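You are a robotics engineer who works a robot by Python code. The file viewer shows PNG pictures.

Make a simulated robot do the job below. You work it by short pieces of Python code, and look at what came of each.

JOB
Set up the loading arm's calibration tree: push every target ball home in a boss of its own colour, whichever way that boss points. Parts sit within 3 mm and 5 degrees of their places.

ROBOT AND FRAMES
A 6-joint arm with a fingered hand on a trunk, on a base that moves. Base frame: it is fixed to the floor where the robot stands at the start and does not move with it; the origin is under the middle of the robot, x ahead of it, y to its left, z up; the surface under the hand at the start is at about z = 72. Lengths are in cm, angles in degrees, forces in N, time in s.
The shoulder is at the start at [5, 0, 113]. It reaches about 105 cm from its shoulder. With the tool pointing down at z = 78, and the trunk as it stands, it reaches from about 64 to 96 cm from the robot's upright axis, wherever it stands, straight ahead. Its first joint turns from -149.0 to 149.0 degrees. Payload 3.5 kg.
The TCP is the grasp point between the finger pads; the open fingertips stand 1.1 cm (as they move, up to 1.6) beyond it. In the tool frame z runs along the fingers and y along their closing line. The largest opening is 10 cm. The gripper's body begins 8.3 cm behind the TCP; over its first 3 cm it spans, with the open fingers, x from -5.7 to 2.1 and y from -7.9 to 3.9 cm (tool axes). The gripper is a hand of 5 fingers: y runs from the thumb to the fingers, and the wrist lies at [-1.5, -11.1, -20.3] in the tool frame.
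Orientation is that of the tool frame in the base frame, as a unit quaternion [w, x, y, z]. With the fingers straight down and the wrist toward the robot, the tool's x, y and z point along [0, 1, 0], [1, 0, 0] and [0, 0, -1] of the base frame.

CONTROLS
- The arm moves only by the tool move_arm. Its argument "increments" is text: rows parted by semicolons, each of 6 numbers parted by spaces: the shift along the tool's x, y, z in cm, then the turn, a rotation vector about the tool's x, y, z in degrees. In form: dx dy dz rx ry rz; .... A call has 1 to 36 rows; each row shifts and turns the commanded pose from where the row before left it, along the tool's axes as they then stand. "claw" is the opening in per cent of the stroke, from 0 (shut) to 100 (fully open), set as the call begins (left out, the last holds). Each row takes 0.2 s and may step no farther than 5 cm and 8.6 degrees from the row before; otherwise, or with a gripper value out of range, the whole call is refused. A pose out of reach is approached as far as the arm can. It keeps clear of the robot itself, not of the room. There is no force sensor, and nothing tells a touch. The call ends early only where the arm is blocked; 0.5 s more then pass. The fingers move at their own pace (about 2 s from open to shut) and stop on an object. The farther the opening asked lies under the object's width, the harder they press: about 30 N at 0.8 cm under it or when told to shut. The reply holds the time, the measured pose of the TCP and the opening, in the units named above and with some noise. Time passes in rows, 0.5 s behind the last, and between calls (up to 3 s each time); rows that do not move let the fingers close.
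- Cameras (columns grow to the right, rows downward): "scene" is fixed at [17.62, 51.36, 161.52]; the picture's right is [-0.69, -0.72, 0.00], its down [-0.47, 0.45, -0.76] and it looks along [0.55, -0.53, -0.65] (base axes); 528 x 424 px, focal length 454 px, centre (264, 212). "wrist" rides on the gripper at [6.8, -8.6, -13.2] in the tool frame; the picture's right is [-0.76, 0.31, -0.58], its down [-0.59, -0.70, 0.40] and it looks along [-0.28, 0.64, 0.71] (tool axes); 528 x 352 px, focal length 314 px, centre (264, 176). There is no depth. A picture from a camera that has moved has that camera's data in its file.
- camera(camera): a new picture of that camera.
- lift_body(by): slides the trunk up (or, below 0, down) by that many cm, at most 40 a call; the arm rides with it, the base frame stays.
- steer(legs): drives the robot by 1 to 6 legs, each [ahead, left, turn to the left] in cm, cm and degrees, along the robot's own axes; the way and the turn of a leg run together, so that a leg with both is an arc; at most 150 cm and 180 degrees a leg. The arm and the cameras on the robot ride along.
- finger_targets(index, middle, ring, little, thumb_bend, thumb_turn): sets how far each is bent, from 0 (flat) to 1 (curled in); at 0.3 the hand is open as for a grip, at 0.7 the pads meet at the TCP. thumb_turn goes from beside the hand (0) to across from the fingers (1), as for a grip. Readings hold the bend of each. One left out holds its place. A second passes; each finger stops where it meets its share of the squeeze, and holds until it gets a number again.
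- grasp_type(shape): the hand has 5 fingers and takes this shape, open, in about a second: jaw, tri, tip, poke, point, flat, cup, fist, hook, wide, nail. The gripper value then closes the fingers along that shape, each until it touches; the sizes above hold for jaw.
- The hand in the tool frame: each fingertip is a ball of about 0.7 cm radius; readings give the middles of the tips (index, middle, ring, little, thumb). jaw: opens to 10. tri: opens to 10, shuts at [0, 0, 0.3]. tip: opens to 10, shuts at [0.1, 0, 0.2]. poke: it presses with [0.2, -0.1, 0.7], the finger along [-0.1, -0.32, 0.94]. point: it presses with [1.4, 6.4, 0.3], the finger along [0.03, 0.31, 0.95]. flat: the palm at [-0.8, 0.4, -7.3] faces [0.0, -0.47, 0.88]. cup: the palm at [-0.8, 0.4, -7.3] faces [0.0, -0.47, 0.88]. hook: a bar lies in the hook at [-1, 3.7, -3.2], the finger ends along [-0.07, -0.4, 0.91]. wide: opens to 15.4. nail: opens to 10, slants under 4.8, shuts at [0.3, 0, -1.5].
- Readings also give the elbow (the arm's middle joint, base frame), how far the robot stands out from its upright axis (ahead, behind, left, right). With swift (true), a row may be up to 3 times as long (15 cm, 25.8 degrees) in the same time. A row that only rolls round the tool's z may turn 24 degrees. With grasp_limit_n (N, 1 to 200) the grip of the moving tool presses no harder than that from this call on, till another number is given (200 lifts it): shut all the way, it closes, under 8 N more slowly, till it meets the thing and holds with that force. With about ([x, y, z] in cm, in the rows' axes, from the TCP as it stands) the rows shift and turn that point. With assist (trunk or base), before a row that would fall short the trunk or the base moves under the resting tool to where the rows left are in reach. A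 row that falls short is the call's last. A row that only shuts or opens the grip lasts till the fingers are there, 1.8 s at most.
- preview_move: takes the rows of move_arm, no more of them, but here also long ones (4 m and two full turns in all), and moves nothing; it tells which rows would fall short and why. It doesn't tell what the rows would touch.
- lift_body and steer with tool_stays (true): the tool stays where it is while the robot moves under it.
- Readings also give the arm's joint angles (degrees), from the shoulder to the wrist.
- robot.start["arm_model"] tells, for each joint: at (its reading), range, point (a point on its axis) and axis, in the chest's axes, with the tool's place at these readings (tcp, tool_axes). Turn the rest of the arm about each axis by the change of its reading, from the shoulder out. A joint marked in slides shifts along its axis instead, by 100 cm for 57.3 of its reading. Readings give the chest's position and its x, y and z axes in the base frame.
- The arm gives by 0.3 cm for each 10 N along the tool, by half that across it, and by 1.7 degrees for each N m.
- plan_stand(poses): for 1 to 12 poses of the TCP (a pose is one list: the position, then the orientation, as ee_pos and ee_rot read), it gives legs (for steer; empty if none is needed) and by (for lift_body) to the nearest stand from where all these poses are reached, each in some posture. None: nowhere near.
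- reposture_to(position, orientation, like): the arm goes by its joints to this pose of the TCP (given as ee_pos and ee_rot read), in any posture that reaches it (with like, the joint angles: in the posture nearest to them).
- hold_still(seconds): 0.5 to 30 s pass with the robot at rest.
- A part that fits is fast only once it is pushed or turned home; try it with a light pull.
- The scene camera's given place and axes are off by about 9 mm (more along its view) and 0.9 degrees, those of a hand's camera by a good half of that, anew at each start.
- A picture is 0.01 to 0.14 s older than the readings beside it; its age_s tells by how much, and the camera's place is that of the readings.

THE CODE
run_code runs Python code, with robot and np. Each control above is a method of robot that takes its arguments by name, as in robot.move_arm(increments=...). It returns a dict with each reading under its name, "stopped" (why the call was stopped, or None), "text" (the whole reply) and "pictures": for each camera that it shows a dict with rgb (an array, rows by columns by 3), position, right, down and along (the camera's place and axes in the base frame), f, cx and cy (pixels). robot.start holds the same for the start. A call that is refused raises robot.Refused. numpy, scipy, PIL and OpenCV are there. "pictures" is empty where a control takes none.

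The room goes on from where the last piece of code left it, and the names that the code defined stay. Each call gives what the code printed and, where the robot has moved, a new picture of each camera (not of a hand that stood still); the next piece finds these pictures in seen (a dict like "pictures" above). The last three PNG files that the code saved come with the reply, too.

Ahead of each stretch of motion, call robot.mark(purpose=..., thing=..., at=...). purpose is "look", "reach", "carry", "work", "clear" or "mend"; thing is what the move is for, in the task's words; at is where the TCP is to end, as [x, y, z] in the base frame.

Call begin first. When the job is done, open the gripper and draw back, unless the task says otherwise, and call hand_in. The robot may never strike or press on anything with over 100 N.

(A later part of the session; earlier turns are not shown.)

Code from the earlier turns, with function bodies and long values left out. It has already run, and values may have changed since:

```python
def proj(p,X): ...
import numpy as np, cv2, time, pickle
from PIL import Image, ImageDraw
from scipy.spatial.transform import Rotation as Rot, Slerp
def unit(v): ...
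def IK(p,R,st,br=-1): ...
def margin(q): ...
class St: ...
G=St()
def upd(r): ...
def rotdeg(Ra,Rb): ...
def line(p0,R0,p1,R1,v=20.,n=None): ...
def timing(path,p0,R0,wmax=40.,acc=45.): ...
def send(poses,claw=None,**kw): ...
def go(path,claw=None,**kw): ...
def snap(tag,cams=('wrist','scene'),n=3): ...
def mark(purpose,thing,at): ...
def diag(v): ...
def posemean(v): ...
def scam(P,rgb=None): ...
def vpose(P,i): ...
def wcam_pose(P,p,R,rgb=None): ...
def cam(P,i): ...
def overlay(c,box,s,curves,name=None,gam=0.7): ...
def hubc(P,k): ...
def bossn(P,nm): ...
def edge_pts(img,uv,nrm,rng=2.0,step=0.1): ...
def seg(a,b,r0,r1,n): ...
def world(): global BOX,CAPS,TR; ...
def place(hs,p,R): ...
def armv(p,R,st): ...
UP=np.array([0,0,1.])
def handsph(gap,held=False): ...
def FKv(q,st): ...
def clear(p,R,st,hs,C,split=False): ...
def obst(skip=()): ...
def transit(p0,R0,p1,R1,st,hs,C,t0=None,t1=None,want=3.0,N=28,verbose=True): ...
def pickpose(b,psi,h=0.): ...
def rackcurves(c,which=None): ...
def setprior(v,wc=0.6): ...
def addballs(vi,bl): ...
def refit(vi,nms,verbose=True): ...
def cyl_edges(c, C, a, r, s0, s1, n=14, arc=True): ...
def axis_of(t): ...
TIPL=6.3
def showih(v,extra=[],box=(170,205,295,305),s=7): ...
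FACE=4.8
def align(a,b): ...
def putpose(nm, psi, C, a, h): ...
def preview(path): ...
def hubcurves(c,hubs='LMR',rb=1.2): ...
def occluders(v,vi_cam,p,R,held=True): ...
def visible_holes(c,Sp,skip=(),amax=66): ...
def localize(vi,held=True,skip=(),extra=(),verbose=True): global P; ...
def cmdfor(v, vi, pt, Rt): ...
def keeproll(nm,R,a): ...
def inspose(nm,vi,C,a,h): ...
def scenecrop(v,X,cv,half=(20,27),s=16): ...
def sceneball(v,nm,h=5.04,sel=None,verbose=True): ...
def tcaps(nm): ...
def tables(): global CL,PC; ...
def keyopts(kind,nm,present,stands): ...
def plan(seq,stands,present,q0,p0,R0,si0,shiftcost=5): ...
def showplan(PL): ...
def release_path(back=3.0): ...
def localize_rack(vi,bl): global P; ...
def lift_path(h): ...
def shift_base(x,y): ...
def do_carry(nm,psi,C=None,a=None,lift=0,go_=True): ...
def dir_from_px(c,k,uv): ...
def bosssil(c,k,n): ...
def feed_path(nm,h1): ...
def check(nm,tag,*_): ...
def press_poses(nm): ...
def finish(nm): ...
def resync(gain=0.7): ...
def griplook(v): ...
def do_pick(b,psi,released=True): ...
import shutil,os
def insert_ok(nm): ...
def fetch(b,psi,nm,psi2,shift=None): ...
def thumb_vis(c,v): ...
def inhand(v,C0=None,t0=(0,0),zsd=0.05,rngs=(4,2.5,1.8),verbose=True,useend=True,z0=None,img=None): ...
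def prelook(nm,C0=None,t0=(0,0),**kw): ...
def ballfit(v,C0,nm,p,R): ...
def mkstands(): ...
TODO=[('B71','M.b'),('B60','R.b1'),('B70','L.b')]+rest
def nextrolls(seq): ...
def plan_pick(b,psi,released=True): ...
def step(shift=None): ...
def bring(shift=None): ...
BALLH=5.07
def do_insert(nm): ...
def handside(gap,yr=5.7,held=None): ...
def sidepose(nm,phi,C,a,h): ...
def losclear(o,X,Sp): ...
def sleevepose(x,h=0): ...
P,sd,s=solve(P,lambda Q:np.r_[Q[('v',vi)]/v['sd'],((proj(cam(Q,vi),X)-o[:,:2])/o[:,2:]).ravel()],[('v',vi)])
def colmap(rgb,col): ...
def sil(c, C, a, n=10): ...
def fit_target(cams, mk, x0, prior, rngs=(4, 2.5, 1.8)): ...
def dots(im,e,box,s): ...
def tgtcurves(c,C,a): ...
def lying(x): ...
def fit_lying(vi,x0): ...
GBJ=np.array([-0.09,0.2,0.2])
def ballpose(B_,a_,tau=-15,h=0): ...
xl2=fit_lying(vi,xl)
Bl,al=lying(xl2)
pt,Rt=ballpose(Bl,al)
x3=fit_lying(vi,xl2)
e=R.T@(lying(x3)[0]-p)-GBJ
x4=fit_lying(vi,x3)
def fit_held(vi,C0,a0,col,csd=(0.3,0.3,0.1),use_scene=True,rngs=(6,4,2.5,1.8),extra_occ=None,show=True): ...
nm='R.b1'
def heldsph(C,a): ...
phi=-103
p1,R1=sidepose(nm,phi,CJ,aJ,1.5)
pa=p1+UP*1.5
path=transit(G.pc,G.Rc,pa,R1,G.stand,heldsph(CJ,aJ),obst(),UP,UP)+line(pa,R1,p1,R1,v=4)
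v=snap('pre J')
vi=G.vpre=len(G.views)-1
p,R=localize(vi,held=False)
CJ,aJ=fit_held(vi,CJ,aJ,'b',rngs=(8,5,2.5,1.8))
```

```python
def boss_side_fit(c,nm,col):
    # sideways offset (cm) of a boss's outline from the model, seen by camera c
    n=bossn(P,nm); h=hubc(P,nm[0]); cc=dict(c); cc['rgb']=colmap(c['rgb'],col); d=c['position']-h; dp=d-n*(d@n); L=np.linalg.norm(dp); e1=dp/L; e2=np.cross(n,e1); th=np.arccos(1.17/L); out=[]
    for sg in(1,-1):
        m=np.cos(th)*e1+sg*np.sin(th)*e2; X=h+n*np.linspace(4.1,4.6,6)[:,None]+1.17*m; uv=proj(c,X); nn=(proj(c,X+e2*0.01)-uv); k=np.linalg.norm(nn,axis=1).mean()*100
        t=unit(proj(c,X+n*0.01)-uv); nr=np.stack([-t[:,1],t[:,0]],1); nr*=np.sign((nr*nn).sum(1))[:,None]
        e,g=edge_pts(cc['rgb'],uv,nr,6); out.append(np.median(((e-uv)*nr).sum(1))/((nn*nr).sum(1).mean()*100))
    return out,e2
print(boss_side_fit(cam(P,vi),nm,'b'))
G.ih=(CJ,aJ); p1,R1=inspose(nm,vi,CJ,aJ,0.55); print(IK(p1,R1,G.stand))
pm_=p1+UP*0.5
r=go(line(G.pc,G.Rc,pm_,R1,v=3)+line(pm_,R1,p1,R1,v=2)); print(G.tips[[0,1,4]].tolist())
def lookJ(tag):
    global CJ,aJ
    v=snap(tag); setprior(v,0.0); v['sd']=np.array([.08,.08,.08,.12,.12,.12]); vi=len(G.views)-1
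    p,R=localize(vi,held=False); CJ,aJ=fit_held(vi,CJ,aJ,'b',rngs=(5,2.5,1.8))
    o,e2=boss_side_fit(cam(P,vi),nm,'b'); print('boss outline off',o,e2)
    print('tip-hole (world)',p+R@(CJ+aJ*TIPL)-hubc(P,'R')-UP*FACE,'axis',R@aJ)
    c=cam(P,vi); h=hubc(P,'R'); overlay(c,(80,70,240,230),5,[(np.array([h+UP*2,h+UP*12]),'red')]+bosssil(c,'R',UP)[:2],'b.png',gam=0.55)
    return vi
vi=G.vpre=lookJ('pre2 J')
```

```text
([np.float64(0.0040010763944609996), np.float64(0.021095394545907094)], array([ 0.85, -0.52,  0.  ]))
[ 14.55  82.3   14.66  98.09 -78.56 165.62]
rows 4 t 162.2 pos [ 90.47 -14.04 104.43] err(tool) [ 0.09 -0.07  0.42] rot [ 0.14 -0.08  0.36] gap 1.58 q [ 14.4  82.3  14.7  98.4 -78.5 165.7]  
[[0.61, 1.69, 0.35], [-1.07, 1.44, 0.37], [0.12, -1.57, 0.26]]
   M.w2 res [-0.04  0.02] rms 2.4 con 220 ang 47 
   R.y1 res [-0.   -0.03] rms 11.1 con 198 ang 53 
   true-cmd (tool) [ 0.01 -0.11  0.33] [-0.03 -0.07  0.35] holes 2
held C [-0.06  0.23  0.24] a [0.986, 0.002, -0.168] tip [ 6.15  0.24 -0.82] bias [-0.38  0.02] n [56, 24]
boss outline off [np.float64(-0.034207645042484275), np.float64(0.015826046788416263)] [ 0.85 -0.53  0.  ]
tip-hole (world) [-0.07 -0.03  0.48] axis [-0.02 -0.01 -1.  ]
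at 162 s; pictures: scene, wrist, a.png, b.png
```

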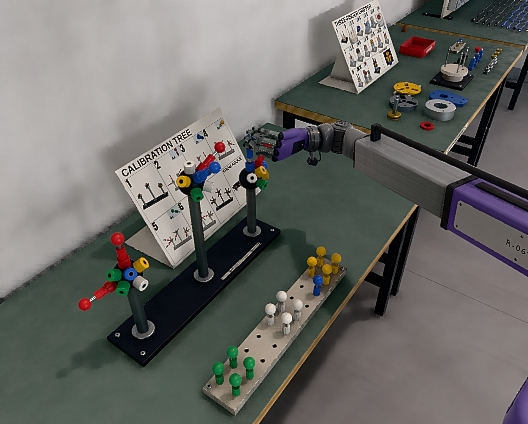

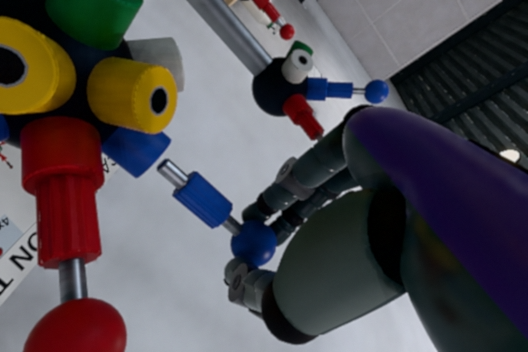

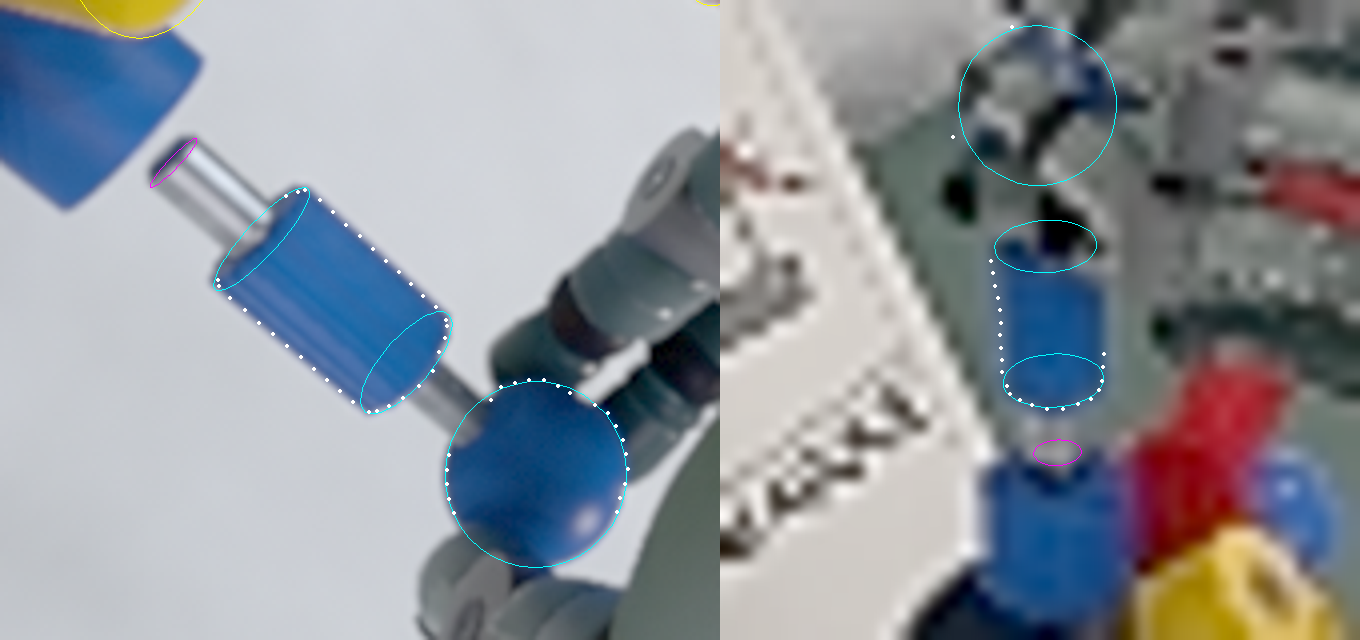

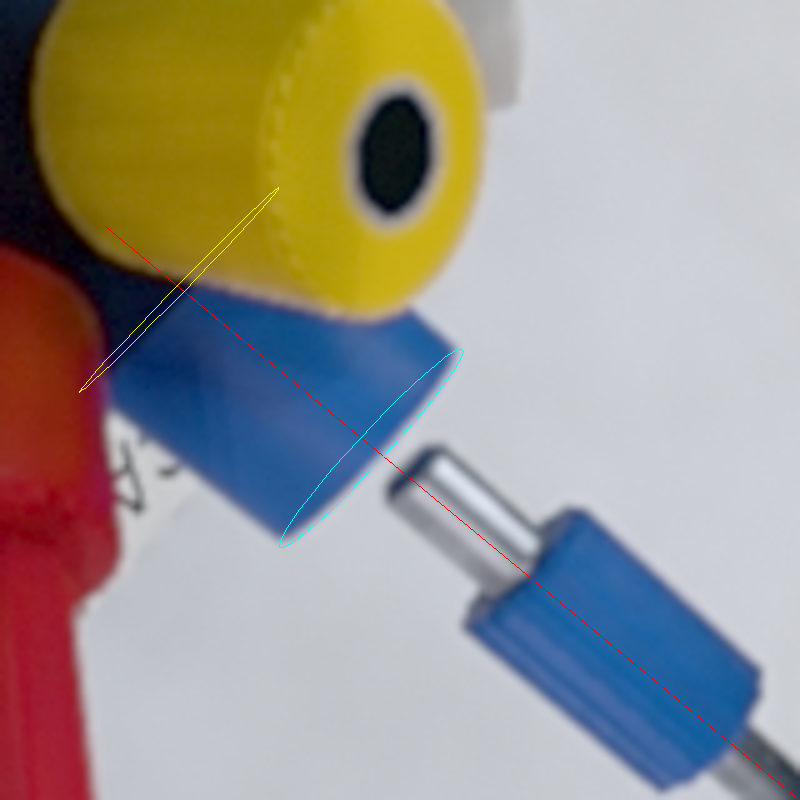

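```python
import inspect, types
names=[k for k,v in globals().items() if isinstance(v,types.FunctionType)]
print(names)
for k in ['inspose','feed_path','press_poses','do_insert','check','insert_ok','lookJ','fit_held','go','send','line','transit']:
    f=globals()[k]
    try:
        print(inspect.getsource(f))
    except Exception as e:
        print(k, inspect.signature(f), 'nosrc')
print([k for k in dir(G) if not k.startswith('_')])
import time
```

```text
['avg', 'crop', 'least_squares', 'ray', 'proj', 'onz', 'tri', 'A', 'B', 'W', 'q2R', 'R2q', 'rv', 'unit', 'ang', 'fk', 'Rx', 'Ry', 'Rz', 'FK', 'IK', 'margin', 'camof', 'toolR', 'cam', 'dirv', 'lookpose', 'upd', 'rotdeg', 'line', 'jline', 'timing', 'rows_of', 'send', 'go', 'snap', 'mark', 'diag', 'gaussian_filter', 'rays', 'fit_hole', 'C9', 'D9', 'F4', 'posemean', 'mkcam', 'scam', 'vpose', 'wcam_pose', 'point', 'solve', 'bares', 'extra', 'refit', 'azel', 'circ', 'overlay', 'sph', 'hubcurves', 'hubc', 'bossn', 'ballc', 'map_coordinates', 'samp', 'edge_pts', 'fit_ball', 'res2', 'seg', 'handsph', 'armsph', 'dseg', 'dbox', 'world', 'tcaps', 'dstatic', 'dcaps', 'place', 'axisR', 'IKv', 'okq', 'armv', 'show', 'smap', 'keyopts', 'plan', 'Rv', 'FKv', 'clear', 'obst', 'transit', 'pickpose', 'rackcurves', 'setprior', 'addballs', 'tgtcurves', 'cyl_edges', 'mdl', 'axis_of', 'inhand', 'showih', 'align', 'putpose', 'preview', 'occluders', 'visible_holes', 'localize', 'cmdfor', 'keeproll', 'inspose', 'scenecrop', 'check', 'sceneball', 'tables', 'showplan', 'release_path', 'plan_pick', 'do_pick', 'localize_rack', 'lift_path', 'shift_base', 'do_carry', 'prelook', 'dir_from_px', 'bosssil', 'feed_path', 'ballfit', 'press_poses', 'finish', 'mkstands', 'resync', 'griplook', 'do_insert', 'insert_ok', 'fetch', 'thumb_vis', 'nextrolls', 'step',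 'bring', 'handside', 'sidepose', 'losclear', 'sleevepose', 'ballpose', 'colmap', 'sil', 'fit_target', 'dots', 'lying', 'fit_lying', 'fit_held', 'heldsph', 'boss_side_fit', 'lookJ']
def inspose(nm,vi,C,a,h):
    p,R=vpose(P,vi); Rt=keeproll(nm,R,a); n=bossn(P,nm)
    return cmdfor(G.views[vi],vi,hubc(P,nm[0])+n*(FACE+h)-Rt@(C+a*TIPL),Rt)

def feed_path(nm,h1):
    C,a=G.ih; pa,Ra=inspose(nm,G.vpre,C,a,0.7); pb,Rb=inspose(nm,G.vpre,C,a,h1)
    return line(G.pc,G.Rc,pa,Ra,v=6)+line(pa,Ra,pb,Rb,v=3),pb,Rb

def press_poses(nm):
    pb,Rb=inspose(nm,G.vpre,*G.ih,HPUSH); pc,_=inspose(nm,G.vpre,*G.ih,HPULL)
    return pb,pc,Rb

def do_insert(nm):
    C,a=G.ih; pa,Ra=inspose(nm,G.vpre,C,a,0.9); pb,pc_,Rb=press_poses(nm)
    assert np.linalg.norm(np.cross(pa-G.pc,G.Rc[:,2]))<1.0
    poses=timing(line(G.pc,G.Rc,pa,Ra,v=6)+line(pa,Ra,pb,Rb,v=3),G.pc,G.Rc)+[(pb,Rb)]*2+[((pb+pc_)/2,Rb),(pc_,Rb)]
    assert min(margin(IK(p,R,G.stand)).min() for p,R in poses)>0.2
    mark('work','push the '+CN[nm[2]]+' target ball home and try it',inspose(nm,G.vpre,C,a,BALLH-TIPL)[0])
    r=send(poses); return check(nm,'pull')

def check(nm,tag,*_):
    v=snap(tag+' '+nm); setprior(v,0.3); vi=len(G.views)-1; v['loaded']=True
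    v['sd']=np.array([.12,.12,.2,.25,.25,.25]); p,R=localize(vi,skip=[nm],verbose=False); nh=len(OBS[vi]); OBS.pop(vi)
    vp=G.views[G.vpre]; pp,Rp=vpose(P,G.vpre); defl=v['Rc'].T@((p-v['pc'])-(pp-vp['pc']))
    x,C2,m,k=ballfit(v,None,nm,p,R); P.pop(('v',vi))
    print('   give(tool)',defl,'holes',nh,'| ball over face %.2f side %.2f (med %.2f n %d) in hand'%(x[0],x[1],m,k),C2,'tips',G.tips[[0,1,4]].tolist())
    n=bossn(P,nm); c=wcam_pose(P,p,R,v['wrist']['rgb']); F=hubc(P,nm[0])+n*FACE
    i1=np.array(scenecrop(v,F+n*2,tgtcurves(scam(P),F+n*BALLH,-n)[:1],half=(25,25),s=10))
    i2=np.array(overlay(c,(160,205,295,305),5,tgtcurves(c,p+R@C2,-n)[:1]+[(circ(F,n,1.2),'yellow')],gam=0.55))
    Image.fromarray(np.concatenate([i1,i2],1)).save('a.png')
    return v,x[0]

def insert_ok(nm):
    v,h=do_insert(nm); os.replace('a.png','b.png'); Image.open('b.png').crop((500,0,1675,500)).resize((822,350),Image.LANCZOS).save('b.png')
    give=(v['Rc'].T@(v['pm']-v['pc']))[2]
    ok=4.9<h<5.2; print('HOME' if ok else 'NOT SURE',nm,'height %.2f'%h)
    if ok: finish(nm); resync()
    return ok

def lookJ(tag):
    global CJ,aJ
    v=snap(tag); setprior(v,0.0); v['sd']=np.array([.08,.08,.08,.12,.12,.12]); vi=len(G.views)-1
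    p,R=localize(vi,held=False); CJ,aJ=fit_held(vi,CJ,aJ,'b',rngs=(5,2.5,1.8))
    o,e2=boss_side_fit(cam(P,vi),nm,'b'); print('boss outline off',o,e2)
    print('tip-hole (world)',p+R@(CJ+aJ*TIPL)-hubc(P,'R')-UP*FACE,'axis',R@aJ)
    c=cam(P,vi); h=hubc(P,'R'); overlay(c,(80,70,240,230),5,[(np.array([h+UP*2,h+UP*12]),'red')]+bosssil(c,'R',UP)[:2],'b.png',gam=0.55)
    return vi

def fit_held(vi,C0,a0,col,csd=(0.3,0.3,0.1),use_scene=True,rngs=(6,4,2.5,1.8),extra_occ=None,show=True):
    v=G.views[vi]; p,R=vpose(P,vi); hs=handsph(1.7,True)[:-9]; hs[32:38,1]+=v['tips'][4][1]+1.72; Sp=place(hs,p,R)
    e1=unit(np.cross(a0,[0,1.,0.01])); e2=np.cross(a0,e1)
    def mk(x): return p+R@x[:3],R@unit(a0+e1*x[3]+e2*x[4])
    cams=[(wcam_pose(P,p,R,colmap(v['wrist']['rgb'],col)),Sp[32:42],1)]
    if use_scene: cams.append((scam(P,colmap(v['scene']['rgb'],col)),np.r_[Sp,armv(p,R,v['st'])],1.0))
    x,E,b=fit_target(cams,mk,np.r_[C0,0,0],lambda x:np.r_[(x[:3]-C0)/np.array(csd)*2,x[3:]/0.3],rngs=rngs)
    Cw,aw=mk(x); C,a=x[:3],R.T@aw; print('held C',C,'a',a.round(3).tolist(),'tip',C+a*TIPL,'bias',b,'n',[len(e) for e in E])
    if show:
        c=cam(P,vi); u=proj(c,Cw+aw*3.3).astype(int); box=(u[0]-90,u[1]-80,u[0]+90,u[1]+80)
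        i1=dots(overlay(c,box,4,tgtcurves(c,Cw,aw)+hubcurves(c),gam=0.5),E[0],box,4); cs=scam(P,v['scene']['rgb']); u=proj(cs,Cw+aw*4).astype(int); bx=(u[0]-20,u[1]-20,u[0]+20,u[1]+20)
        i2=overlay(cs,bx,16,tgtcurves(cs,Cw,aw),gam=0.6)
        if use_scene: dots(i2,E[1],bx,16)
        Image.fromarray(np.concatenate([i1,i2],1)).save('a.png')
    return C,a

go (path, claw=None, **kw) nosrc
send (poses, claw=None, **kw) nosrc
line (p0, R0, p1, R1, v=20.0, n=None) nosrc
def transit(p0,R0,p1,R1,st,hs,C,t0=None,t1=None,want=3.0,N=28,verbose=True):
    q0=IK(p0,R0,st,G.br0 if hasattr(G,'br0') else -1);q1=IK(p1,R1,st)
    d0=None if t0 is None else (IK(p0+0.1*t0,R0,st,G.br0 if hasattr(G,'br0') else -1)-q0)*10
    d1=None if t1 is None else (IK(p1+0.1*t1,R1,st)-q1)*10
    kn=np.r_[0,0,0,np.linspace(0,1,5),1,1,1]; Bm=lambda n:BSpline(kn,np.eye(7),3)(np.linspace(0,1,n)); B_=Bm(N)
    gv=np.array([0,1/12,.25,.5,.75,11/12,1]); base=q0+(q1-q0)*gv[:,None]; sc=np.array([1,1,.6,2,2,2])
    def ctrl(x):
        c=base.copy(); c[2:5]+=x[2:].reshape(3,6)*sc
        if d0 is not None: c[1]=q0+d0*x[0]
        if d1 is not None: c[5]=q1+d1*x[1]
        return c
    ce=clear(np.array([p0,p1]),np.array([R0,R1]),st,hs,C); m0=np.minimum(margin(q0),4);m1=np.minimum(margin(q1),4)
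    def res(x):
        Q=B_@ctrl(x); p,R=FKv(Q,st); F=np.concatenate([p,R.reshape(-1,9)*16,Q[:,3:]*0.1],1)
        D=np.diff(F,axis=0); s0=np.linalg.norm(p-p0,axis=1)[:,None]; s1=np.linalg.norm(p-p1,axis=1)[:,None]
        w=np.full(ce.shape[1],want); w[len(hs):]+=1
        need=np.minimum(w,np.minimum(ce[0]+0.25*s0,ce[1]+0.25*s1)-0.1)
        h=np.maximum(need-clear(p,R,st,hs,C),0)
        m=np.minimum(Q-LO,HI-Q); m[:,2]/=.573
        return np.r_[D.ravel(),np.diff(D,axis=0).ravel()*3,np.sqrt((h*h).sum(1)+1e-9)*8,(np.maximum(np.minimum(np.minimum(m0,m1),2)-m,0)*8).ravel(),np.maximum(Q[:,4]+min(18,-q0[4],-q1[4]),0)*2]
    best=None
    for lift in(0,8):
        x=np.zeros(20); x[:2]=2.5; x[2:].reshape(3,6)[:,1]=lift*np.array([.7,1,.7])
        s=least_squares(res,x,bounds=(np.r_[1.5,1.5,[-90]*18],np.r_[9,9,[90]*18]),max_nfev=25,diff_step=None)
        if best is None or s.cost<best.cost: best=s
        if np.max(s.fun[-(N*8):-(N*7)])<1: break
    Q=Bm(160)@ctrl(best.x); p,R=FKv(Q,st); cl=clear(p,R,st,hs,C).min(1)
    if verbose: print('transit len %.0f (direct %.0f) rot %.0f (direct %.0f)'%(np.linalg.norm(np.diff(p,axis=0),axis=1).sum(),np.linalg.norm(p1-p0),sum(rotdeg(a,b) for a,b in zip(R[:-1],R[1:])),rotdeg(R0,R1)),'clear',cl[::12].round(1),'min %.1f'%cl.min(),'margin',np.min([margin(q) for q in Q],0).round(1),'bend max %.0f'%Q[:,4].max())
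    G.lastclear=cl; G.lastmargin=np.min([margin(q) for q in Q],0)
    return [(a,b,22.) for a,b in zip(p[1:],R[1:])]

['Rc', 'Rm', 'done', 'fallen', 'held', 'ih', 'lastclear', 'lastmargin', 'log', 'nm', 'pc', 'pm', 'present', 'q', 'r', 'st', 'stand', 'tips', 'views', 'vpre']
at 162 s; pictures: none, as the robot has not moved
```

```python
nm='R.b1'; G.ih=(CJ.copy(),aJ.copy())
pa,Ra=inspose(nm,G.vpre,CJ,aJ,0.45); pb,Rb=inspose(nm,G.vpre,CJ,aJ,-0.55)
print('step',pa-G.pc,pb-G.pc,rotdeg(Rb,G.Rc),margin(IK(pb,Rb,G.stand)))
mark('work','push the blue target ball home in the top boss of the right hub',inspose(nm,G.vpre,CJ,aJ,BALLH-TIPL)[0])
r=go(line(G.pc,G.Rc,pa,Ra,v=2)+line(pa,Ra,pb,Rb,v=2.5)); print(r['stopped'],G.pm-G.pc)
vi=lookJ('feed J'); p,R=vpose(P,vi); vp=G.views[G.vpre]
print('give',(p-G.views[vi]['pc'])-(vpose(P,G.vpre)[0]-vp['pc']))
```

```text
step [-0.08 -0.02 -0.04] [-0.08 -0.02 -1.04] 1.4673186514181344 [132.43  43.12   7.39  64.6   35.93   8.75]
rows 4 t 163.2 pos [ 90.32 -14.2  103.55] err(tool) [-0.07 -0.16  0.32] rot [0.03 0.29 0.15] gap 1.58 q [ 14.5  81.3  14.8  99.3 -79.  163.8]  
None [ 0.35 -0.02  0.12]
Traceback (most recent call last):
  File "code36", line 24, in localize
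    p,R=vpose(P,vi); c=cam(P,vi); hs=list(visible_holes(c,occluders(v,c,p,R,held),skip))+list(extra)
                                          ~~~~~~~~~~~~~^^^^^^^^^^^^^^^^^^^^^^^^^^^^^^^^
  File "code36", line 11, in visible_holes
    X=point(P,nm);n=bossn(P,nm);d=c['position']-X;L=np.linalg.norm(d)
  File "code16", line 18, in point
    return hubc(P,nm[0])+P['RB'][0]*bossn(P,nm)
           ~~~~^^^^^^^^^
  File "code16", line 6, in hubc
    t=P['tree']; o={'L':[0,21,-11],'M':[0,0,0],'R':[0,-21,-11]}[k]
                   ~~~~~~~~~~~~~~~~~~~~~~~~~~~~~~~~~~~~~~~~~~~~^^^
KeyError: 'a'
at 163 s; pictures: scene, wrist
```

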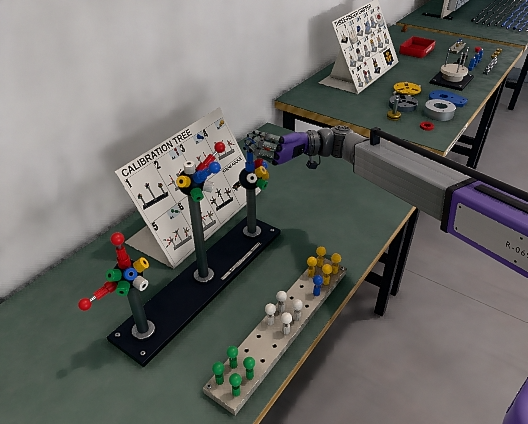

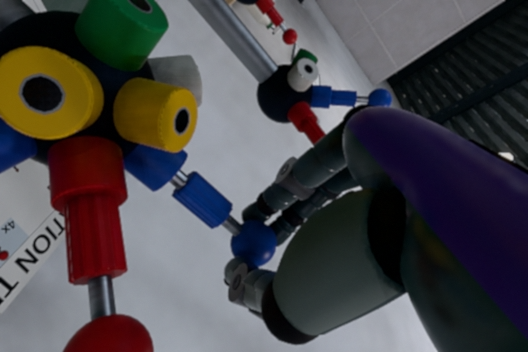

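```python
cand=[k for k in P if isinstance(k,str) and len(k)>2 and k[1]=='.']
print(cand,len(cand),len(CAPS))
names=[]
for c_ in CAPS[6:]:
    d=[np.linalg.norm(c_[3:6]-(hubc(P,k[0])+bossn(P,k)*4)) for k in cand]; names.append(cand[int(np.argmin(d))]); print(names[-1],round(min(d),2),end='; ')
print(len(set(names)))
G.views.pop()
vi=lookJ('feed J'); p,R=vpose(P,vi); vp=G.views[G.vpre]
print('give',(p-G.views[vi]['pc'])-(vpose(P,G.vpre)[0]-vp['pc']))
```

```text
[] 0 26
Traceback (most recent call last):
  File "code96", line 5, in <module>
    d=[np.linalg.norm(c_[3:6]-(hubc(P,k[0])+bossn(P,k)*4)) for k in cand]; names.append(cand[int(np.argmin(d))]); print(names[-1],round(min(d),2),end='; ')
                                                                                                 ~~~~~~~~~^^^
ValueError: attempt to get argmin of an empty sequence
at 163 s; pictures: none, as the robot has not moved
```

```python
cand=['L.r1','L.r2','R.r','M.r','R.b2','M.b']+[t[1] for t in TODO]
names=[]
for c_ in CAPS[6:]:
    d=[np.linalg.norm(c_[3:6]-(hubc(P,k[0])+bossn(P,k)*4.2)) for k in cand]; names.append(cand[int(np.argmin(d))]); print(names[-1],round(min(d),2),end='; ')
print(len(set(names)))
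G.views.pop()
vi=lookJ('feed J'); p,R=vpose(P,vi); vp=G.views[G.vpre]
print('give',(p-G.views[vi]['pc'])-(vpose(P,G.vpre)[0]-vp['pc']))
```

```text
L.r1 0.0; L.y 0.0; L.g1 0.0; L.b 0.0; L.w 0.0; L.g2 0.0; L.r2 0.0; M.w1 0.0; M.r 0.0; M.b 0.0; M.y 0.0; M.g 0.0; M.w2 0.0; R.b1 0.0; R.r 0.0; R.y1 0.0; R.w 0.0; R.g 0.0; R.y2 0.0; R.b2 0.0; 20
   M.w2 res [-0.05 -0.01] rms 2.6 con 232 ang 47 
   R.y1 res [0.1  0.07] rms 8.1 con 199 ang 58 
   R.y2 res [-0.   -0.01] rms 10.7 con 169 ang 15 
   true-cmd (tool) [-0.06 -0.13  0.3 ] [-0.03  0.29  0.34] holes 3
held C [-0.06  0.24  0.26] a [0.987, 0.001, -0.161] tip [ 6.15  0.24 -0.76] bias [-0.49  0.01] n [56, 26]
boss outline off [np.float64(-0.02634690538346214), np.float64(0.25535427942429373)] [ 0.85 -0.53  0.  ]
tip-hole (world) [-0.01 -0.02 -0.48] axis [ 0. -0. -1.]
give [-0.03 -0.03  0.07]
at 163 s; pictures: a.png, b.png
```

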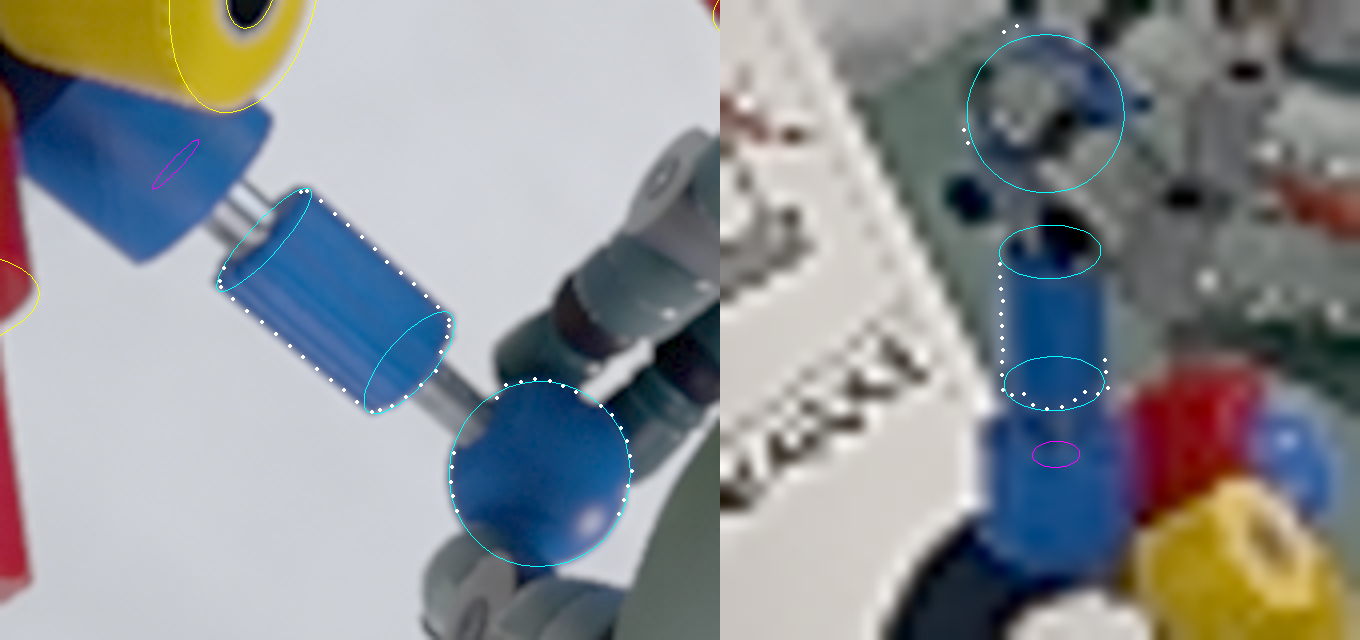

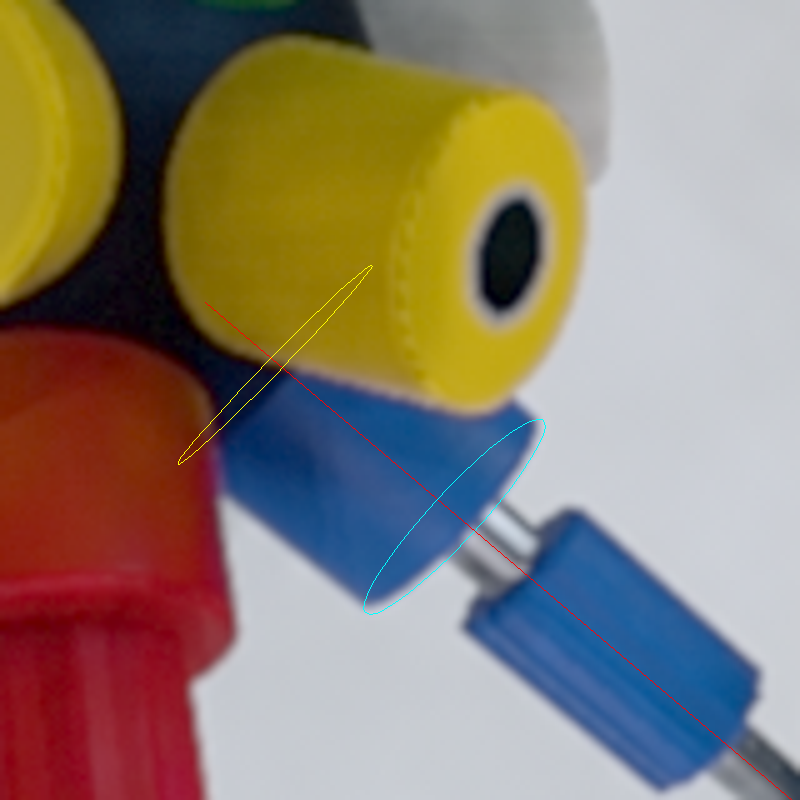

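```python
pb,pc_,Rb=press_poses('R.b1'); print(pb-G.pc,pc_-G.pc)
r=send(timing(line(G.pc,G.Rc,pb,Rb,v=2.5),G.pc,G.Rc)+[(pb,Rb)]*2); print(r['stopped'],G.tips)
def lookJ2(tag):
    global CJ,aJ
    v=snap(tag); setprior(v,0.0); v['loaded']=True; v['sd']=np.array([.1,.1,.1,.2,.2,.2]); vi=len(G.views)-1
    p,R=localize(vi,held=False); 
    CJ,aJ=fit_held(vi,R.T@(hubc(P,'R')+UP*(FACE+5.1)-p),R.T@-UP,'b',csd=(0.3,0.3,0.3),rngs=(5,2.5,1.8))
    print('ball over face',p+R@CJ-hubc(P,'R')-UP*FACE,'axis',R@aJ,'give',(p-v['pc'])-(vpose(P,G.vpre)[0]-G.views[G.vpre]['pc']))
    return vi
vi=lookJ2('press J')
```

```text
[ 0.    0.   -1.36] [ 0.    0.   -0.35]
rows 6 t 164.9 pos [ 90.36 -14.01 102.53] err(tool) [-0.39 -0.01  0.49] rot [-0.05  0.15  0.38] gap 1.67 q [ 14.4  80.4  15.   99.7 -79.2 162.8]  
None [[ 0.59  1.55  0.37]
 [-1.1   1.61  0.47]
 [-2.83  1.08  0.08]
 [-4.21  1.19 -1.12]
 [-0.2  -1.61  0.13]]
   M.w2 res [-0.02 -0.01] rms 2.5 con 193 ang 47 
   R.y1 res [0.03 0.13] rms 7.8 con 214 ang 63 
   R.y2 res [-0.01 -0.02] rms 9.8 con 143 ang 12 
   true-cmd (tool) [-0.38 -0.04  0.44] [-0.09  0.03  0.49] holes 3
held C [-0.3   0.22  0.22] a [0.984, -0.026, -0.178] tip [ 5.89  0.06 -0.9 ] bias [-0.42  0.48] n [50, 17]
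ball over face [-0.05  0.05  5.04] axis [ 0.   -0.03 -1.  ] give [0.01 0.08 0.41]
at 165 s; pictures: scene, wrist, a.png
```

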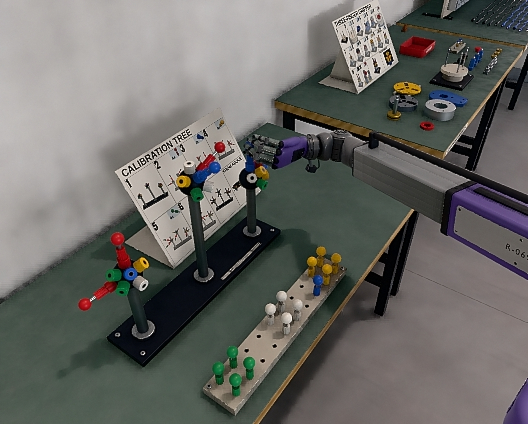

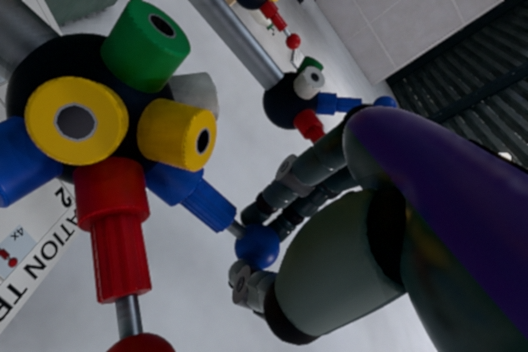

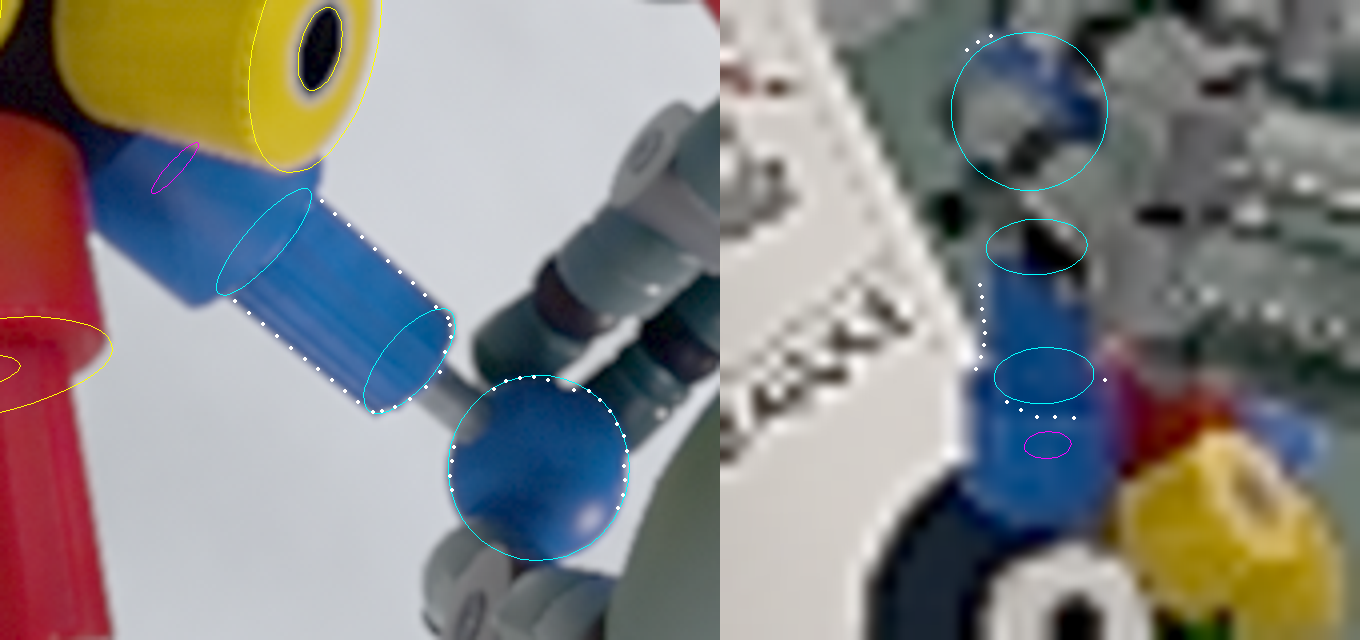

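```python
pc2=pc_+UP*0.05
r=send([((pb+pc2)/2,Rb),(pc2,Rb)]); print(r['stopped'],G.tips)
vi=lookJ2('pull J')
```

```text
rows 2 t 165.8 pos [ 90.28 -14.33 103.24] err(tool) [-0.08 -0.26  0.23] rot [0.03 0.29 0.15] gap 1.6 q [ 14.5  81.1  14.8  99.3 -78.9 163.6]  
None [[ 0.64  1.49  0.37]
 [-1.03  1.57  0.45]
 [-2.83  1.08  0.08]
 [-4.21  1.19 -1.12]
 [ 0.01 -1.79  0.33]]
   M.w2 res [-0.02  0.  ] rms 2.5 con 204 ang 47 
   R.y1 res [0.04 0.07] rms 8.1 con 215 ang 59 
   R.y2 res [-0.02 -0.02] rms 10.7 con 174 ang 14 
   true-cmd (tool) [-0.11 -0.11  0.23] [0.   0.31 0.24] holes 3
held C [0.29 0.15 0.17] a [0.988, 0.018, -0.152] tip [ 6.52  0.26 -0.79] bias [-0.39  0.2 ] n [28, 20]
ball over face [-0.09 -0.14  5.19] axis [ 0.    0.02 -1.  ] give [-0.11 -0.05  0.11]
at 166 s; pictures: scene, wrist, a.png
```

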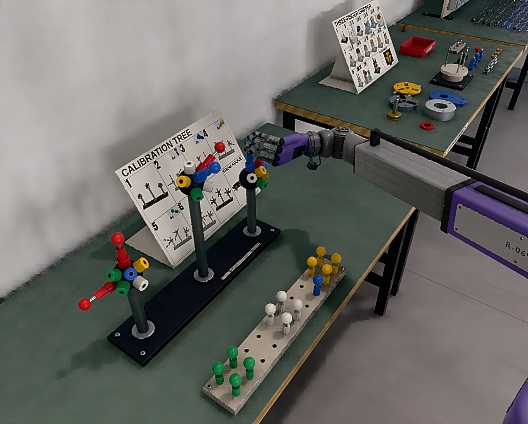

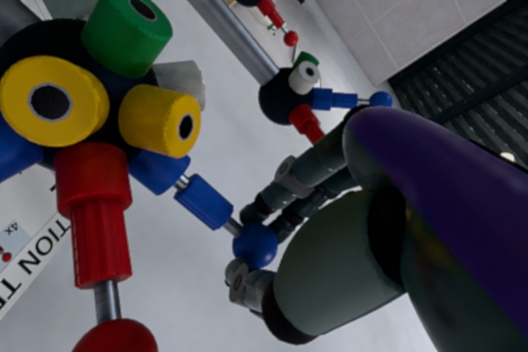

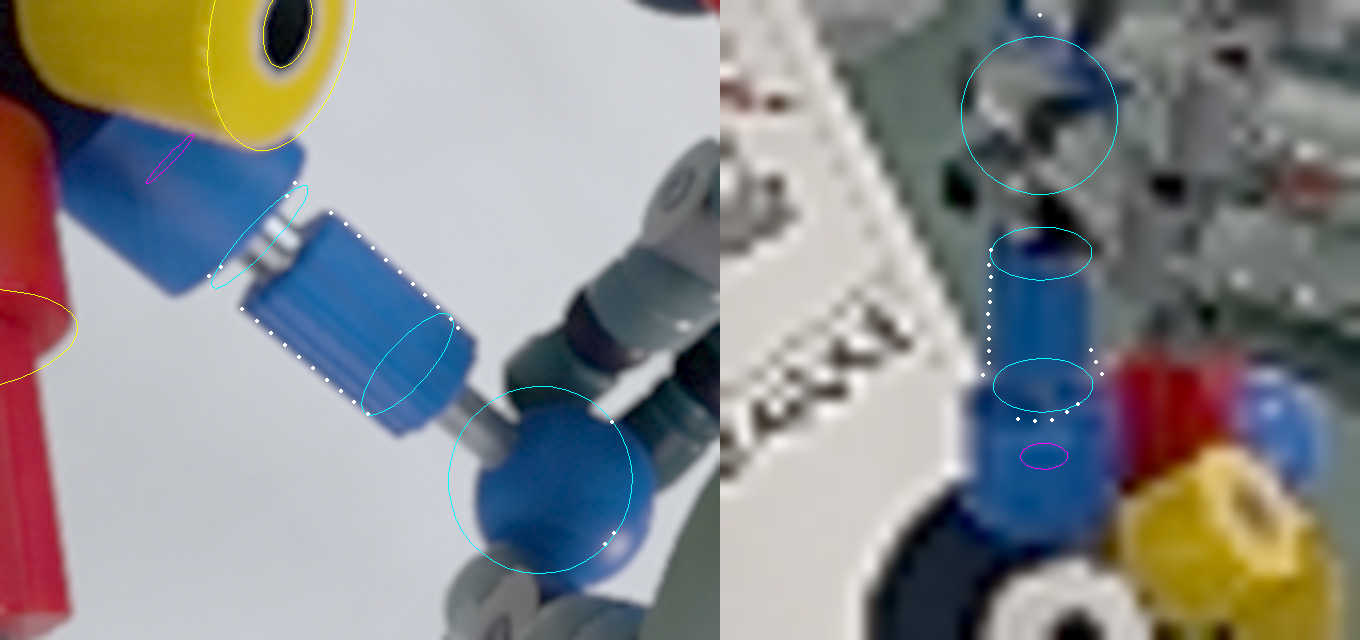

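```python
pb2=pb-UP*0.35
mark('work','push the blue target ball home in the top boss of the right hub and try it',inspose('R.b1',G.vpre,*G.ih,BALLH-TIPL)[0])
r=send(timing(line(G.pc,G.Rc,pb2,Rb,v=2.5),G.pc,G.Rc)+[(pb2,Rb)]*2); print(r['stopped'],G.tips)
vi=lookJ2('press J2')
```

```text
rows 6 t 167.5 pos [ 90.22 -13.98 101.7 ] err(tool) [0.07 0.08 0.3 ] rot [-0.15  0.36  0.19] gap 1.38 q [ 14.3  79.9  15.   99.5 -79.2 162.5]  
None [[ 0.44  0.85  0.14]
 [-1.2   1.76  0.49]
 [-2.8   0.89  0.08]
 [-4.34  1.   -1.11]
 [ 0.49 -0.88  0.22]]
   M.w2 res [-0.02 -0.  ] rms 2.4 con 214 ang 46 
   R.y1 res [0.05 0.12] rms 8.2 con 188 ang 65 
   R.g res [-0.03 -0.06] rms 5.0 con 86 ang 65 
   R.y2 res [-0.01 -0.01] rms 8.7 con 122 ang 11 
   true-cmd (tool) [0.05 0.11 0.36] [-0.18  0.4   0.34] holes 4
held C [-1.25  0.03  0.38] a [0.99, 0.005, -0.144] tip [ 4.99  0.06 -0.53] bias [-0.43 -0.06] n [35, 12]
ball over face [-0.02  0.01  5.2 ] axis [ 0.01  0.01 -1.  ] give [-0.06  0.21 -0.03]
at 168 s; pictures: scene, wrist, a.png
```

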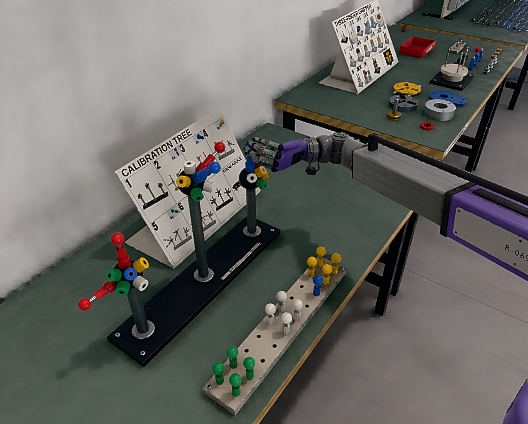

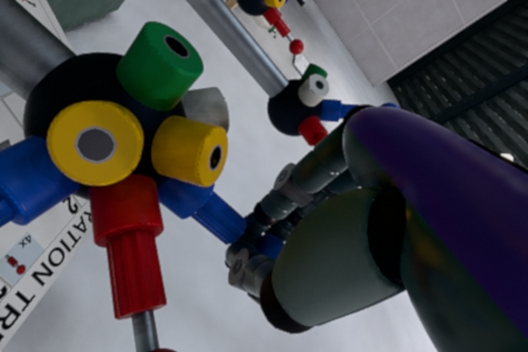

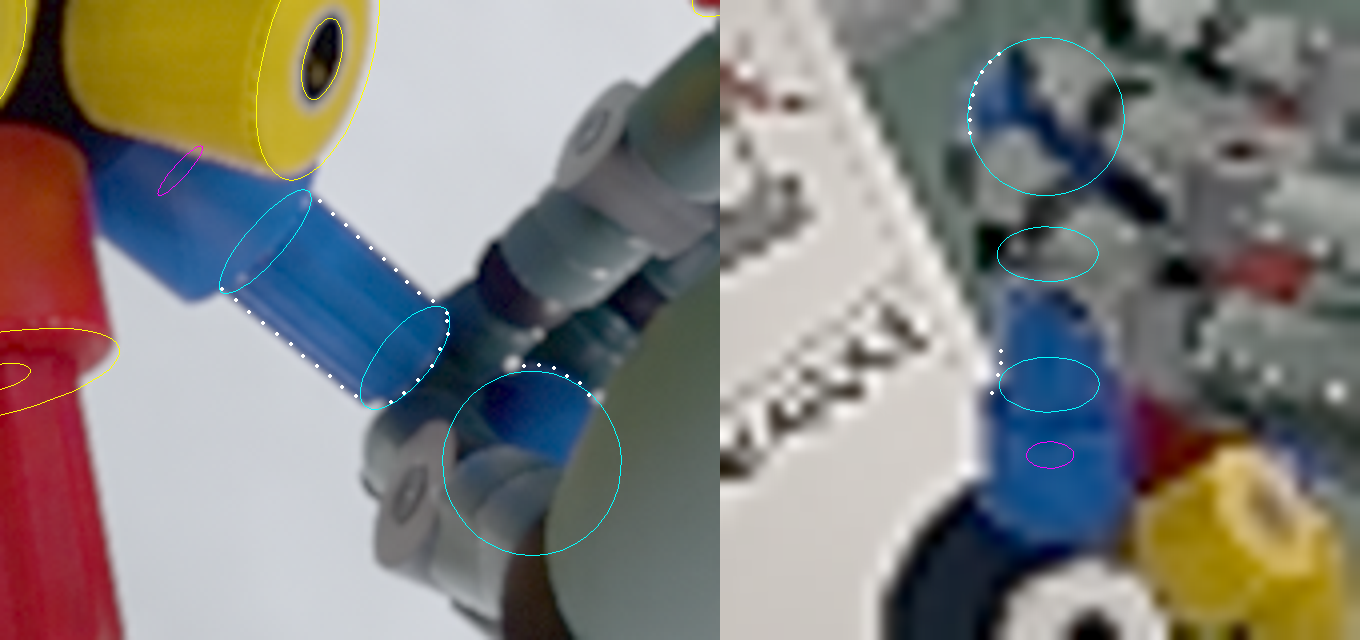

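```python
print(G.r['text'][:1500])
for i,v in enumerate(G.views):
    t=v.get('tag','')
    if any(s in t for s in('pull','press','push','feed','pre')): 
        p,R=posemean(v); print(i,t,'meas-cmd tool',(v['Rc'].T@(p-v['pc'])).round(2),np.degrees(Rot.from_matrix(v['Rc'].T@R).as_rotvec()).round(2),np.round(v['tips'][[0,1,4]],2).tolist())
```

```text
clock: 167.5
ee_pos: [90.22, -13.98, 101.7]
ee_rot: [0.743, -0.145, 0.631, 0.167]
finger_gap: 1.38
shape: jaw
bend: [0.7, 0.62, 0.69, 0.69, 0.66, 1.0]
fingertips: [[0.44, 0.85, 0.14], [-1.2, 1.76, 0.49], [-2.8, 0.89, 0.08], [-4.34, 1.0, -1.11], [0.49, -0.88, 0.22]]
joint angles: [14.3, 79.9, 0.0, 15.0, 99.5, -79.2, 162.5]
elbow: [66.93, -30.18, 101.93]
joints allow a turn about the tool's z of: [20.0, -130.0]
trunk travel left (down, up): [-62.5, 8.5]
robot x, y, heading: [0.87, -14.37, -0.3]
stands out: [91.0, 34.3, 31.0, 31.0]
chest position: [1.2, -14.32, 112.9]
chest axes: [[1.0, -0.005, -0.0009], [0.005, 1.0, -0.0008], [0.0009, 0.0008, 1.0]]
4 pre B21 meas-cmd tool [ 0.03 -0.04  0.11] [-0.07  0.1  -0.1 ] [[0.54, 2.59, 0.41], [-1.12, 2.6, 0.35], [-0.04, -2.75, 0.32]]
7 pre L.r1 meas-cmd tool [-0.1   0.03  0.09] [0.15 0.07 0.08] [[0.54, 1.47, 0.3], [-1.07, 1.57, 0.44], [0.01, -1.69, 0.24]]
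9 push L.r1 meas-cmd tool [ 0.01  0.04 -0.22] [ 0.01  0.2  -0.01] [[0.61, 1.31, 0.28], [-0.91, 1.65, 0.54], [0.03, -1.46, 0.15]]
10 push2 L.r1 meas-cmd tool [0.11 0.01 0.03] [ 0.09  0.37 -0.1 ] [[0.55, 1.2, 0.27], [-1.02, 1.41, 0.4], [0.16, -1.32, 0.11]]
11 pull L.r1 meas-cmd tool [ 0.08 -0.08  0.47] [ 0.28  0.42 -0.05] [[0.51, 1.38, 0.32], [-1.14, 1.49, 0.58], [0.02, -1.41, 0.18]]
17 pre L.r2 meas-cmd tool [-0.07  0.03  0.02] [0.04 0.31 0.19] [[0.63, 1.52, 0.4], [-1.15, 1.48, 0.37], [0.0, -1.75, 0.23]]
19 pre L.r2 meas-cmd tool [0.01 0.03 0.02] [ 0.05 -0.18  0.15] [[0.63, 1.52, 0.4], [-1.15, 1.48, 0.37], [-0.05, -1.75, 0.29]]
21 pull L.r2 meas-cmd tool [0.08 0.15 0.06] [ 0.02 -0.08  0.07] [[0.63, 1.52, 0.4], [-1.15, 1.48, 0.37], [-0.05, -1.75, 0.29]]
22 pull L.r2 meas-cmd tool [-0.    0.04  0.26] [-0.01 -0.07  0.05] [[0.63, 1.52, 0.4], [-1.15, 1.48, 0.37], [-0.05, -1.75, 0.29]]
25 pre R.r meas-cmd tool [0.07 0.21 0.05] [ 0.28 -0.2  -0.11] [[0.63, 1.54, 0.32], [-1.05, 1.57, 0.29], [0.03, -1.57, 0.35]]
26 pull R.r meas-cmd tool [0.01 0.13 0.36] [ 0.27 -0.07  0.  ] [[0.47, 1.68, 0.26], [-1.05, 1.57, 0.29], [0.06, -1.47, 0.14]]
29 pre M.r meas-cmd tool [-0.    0.14 -0.14] [-0.1   0.06  0.17] [[0.66, 1.74, 0.32], [-1.21, 1.65, 0.35], [-0.01, -1.47, 0.17]]
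30 pull M.r meas-cmd tool [-0.07  0.11  0.23] [0.16 0.1  0.02] [[0.72, 1.72, 0.43], [-1.13, 1.73, 0.45], [0.04, -1.49, 0.24]]
33 pre R.b2 meas-cmd tool [-0.22 -0.08 -0.11] [-0.12  0.14 -0.15] [[0.63, 1.44, 0.39], [-1.09, 1.56, 0.36], [0.04, -1.77, 0.28]]
34 pull R.b2 meas-cmd tool [ 0.01 -0.24  0.23] [-0.03  0.02 -0.04] [[0.61, 1.53, 0.35], [-1.11, 1.62, 0.34], [0.03, -1.58, 0.34]]
38 pre M.b meas-cmd tool [ 0.13 -0.07  0.06] [-0.03 -0.02 -0.25] [[0.6, 1.43, 0.31], [-1.02, 1.59, 0.35], [0.01, -1.73, 0.3]]
39 pull M.b meas-cmd tool [-0.03 -0.07  0.02] [-0.06  0.16 -0.07] [[0.57, 1.37, 0.34], [-1.08, 1.47, 0.36], [-0.02, -1.79, 0.28]]
40 push M.b meas-cmd tool [ 0.17 -0.11 -0.11] [-0.07  0.2  -0.16] [[0.54, 1.13, 0.27], [-1.1, 1.44, 0.33], [0.0, -1.45, 0.15]]
41 pull M.b meas-cmd tool [ 0.08 -0.03  0.35] [-0.08  0.24 -0.11] [[0.6, 1.29, 0.27], [-1.05, 1.48, 0.34], [0.13, -1.74, 0.31]]
44 pre R.b1 meas-cmd tool [ 0.04  0.14 -0.25] [0.04 0.29 0.13] [[0.6, 1.45, 0.42], [-1.14, 1.67, 0.36], [0.05, -1.66, 0.24]]
45 pull R.b1 meas-cmd tool [-0.21  0.    0.06] [-0.05  0.29  0.01] [[0.54, 1.31, 0.3], [-1.12, 1.27, 0.31], [-0.02, -1.48, 0.34]]
56 pre J meas-cmd tool [ 0.08 -0.08  0.36] [-0.01  0.17  0.07] [[0.61, 1.69, 0.35], [-1.13, 1.5, 0.36], [0.03, -1.56, 0.38]]
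57 pre2 J meas-cmd tool [ 0.11 -0.08  0.38] [ 0.11 -0.06  0.34] [[0.61, 1.69, 0.35], [-1.07, 1.44, 0.37], [0.12, -1.57, 0.26]]
58 feed J meas-cmd tool [-0.03 -0.16  0.34] [0.06 0.35 0.25] [[0.61, 1.69, 0.35], [-1.07, 1.44, 0.37], [0.12, -1.57, 0.26]]
59 press J meas-cmd tool [-0.4  -0.05  0.46] [0.01 0.11 0.43] [[0.59, 1.55, 0.37], [-1.1, 1.61, 0.47], [-0.2, -1.61, 0.13]]
60 pull J meas-cmd tool [-0.08 -0.2   0.25] [0.08 0.34 0.2 ] [[0.64, 1.49, 0.37], [-1.03, 1.57, 0.45], [0.01, -1.79, 0.33]]
61 press J2 meas-cmd tool [0.09 0.11 0.29] [-0.11  0.47  0.29] [[0.44, 0.85, 0.14], [-1.2, 1.76, 0.49], [0.49, -0.88, 0.22]]
at 168 s; pictures: none, as the robot has not moved
```

```python
mark('mend','blue target ball in the top boss of the right hub, not yet latched',G.pc-UP*0.5)
r=robot.finger_targets(middle=0.56,ring=0.56); upd(r); print(r['stopped'],G.tips,r['bend'])
vi=lookJ2('neck J')
```

```text
None [[ 0.62  1.15  0.32]
 [-1.28  2.39  0.45]
 [-2.77  2.51  0.1 ]
 [-4.34  1.   -1.11]
 [ 0.22 -1.09  0.08]] [0.67, 0.56, 0.56, 0.69, 0.63, 1.0]
   M.w2 res [-0.01  0.01] rms 2.1 con 194 ang 47 
   R.y1 res [0.1  0.05] rms 7.6 con 181 ang 65 
   R.g res [-0.06 -0.11] rms 4.7 con 83 ang 65 
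   R.y2 res [-0.    0.02] rms 8.2 con 120 ang 10 
   true-cmd (tool) [ 0.07 -0.16  0.33] [-0.01  0.4   0.41] holes 4
held C [-1.24  0.34  0.53] a [0.985, -0.006, -0.173] tip [ 4.97  0.3  -0.57] bias [-0.45  0.07] n [36, 20]
ball over face [0.06 0.09 5.19] axis [-0.01 -0.01 -1.  ] give [ 0.03 -0.05 -0.05]
at 169 s; pictures: scene, wrist, a.png
```

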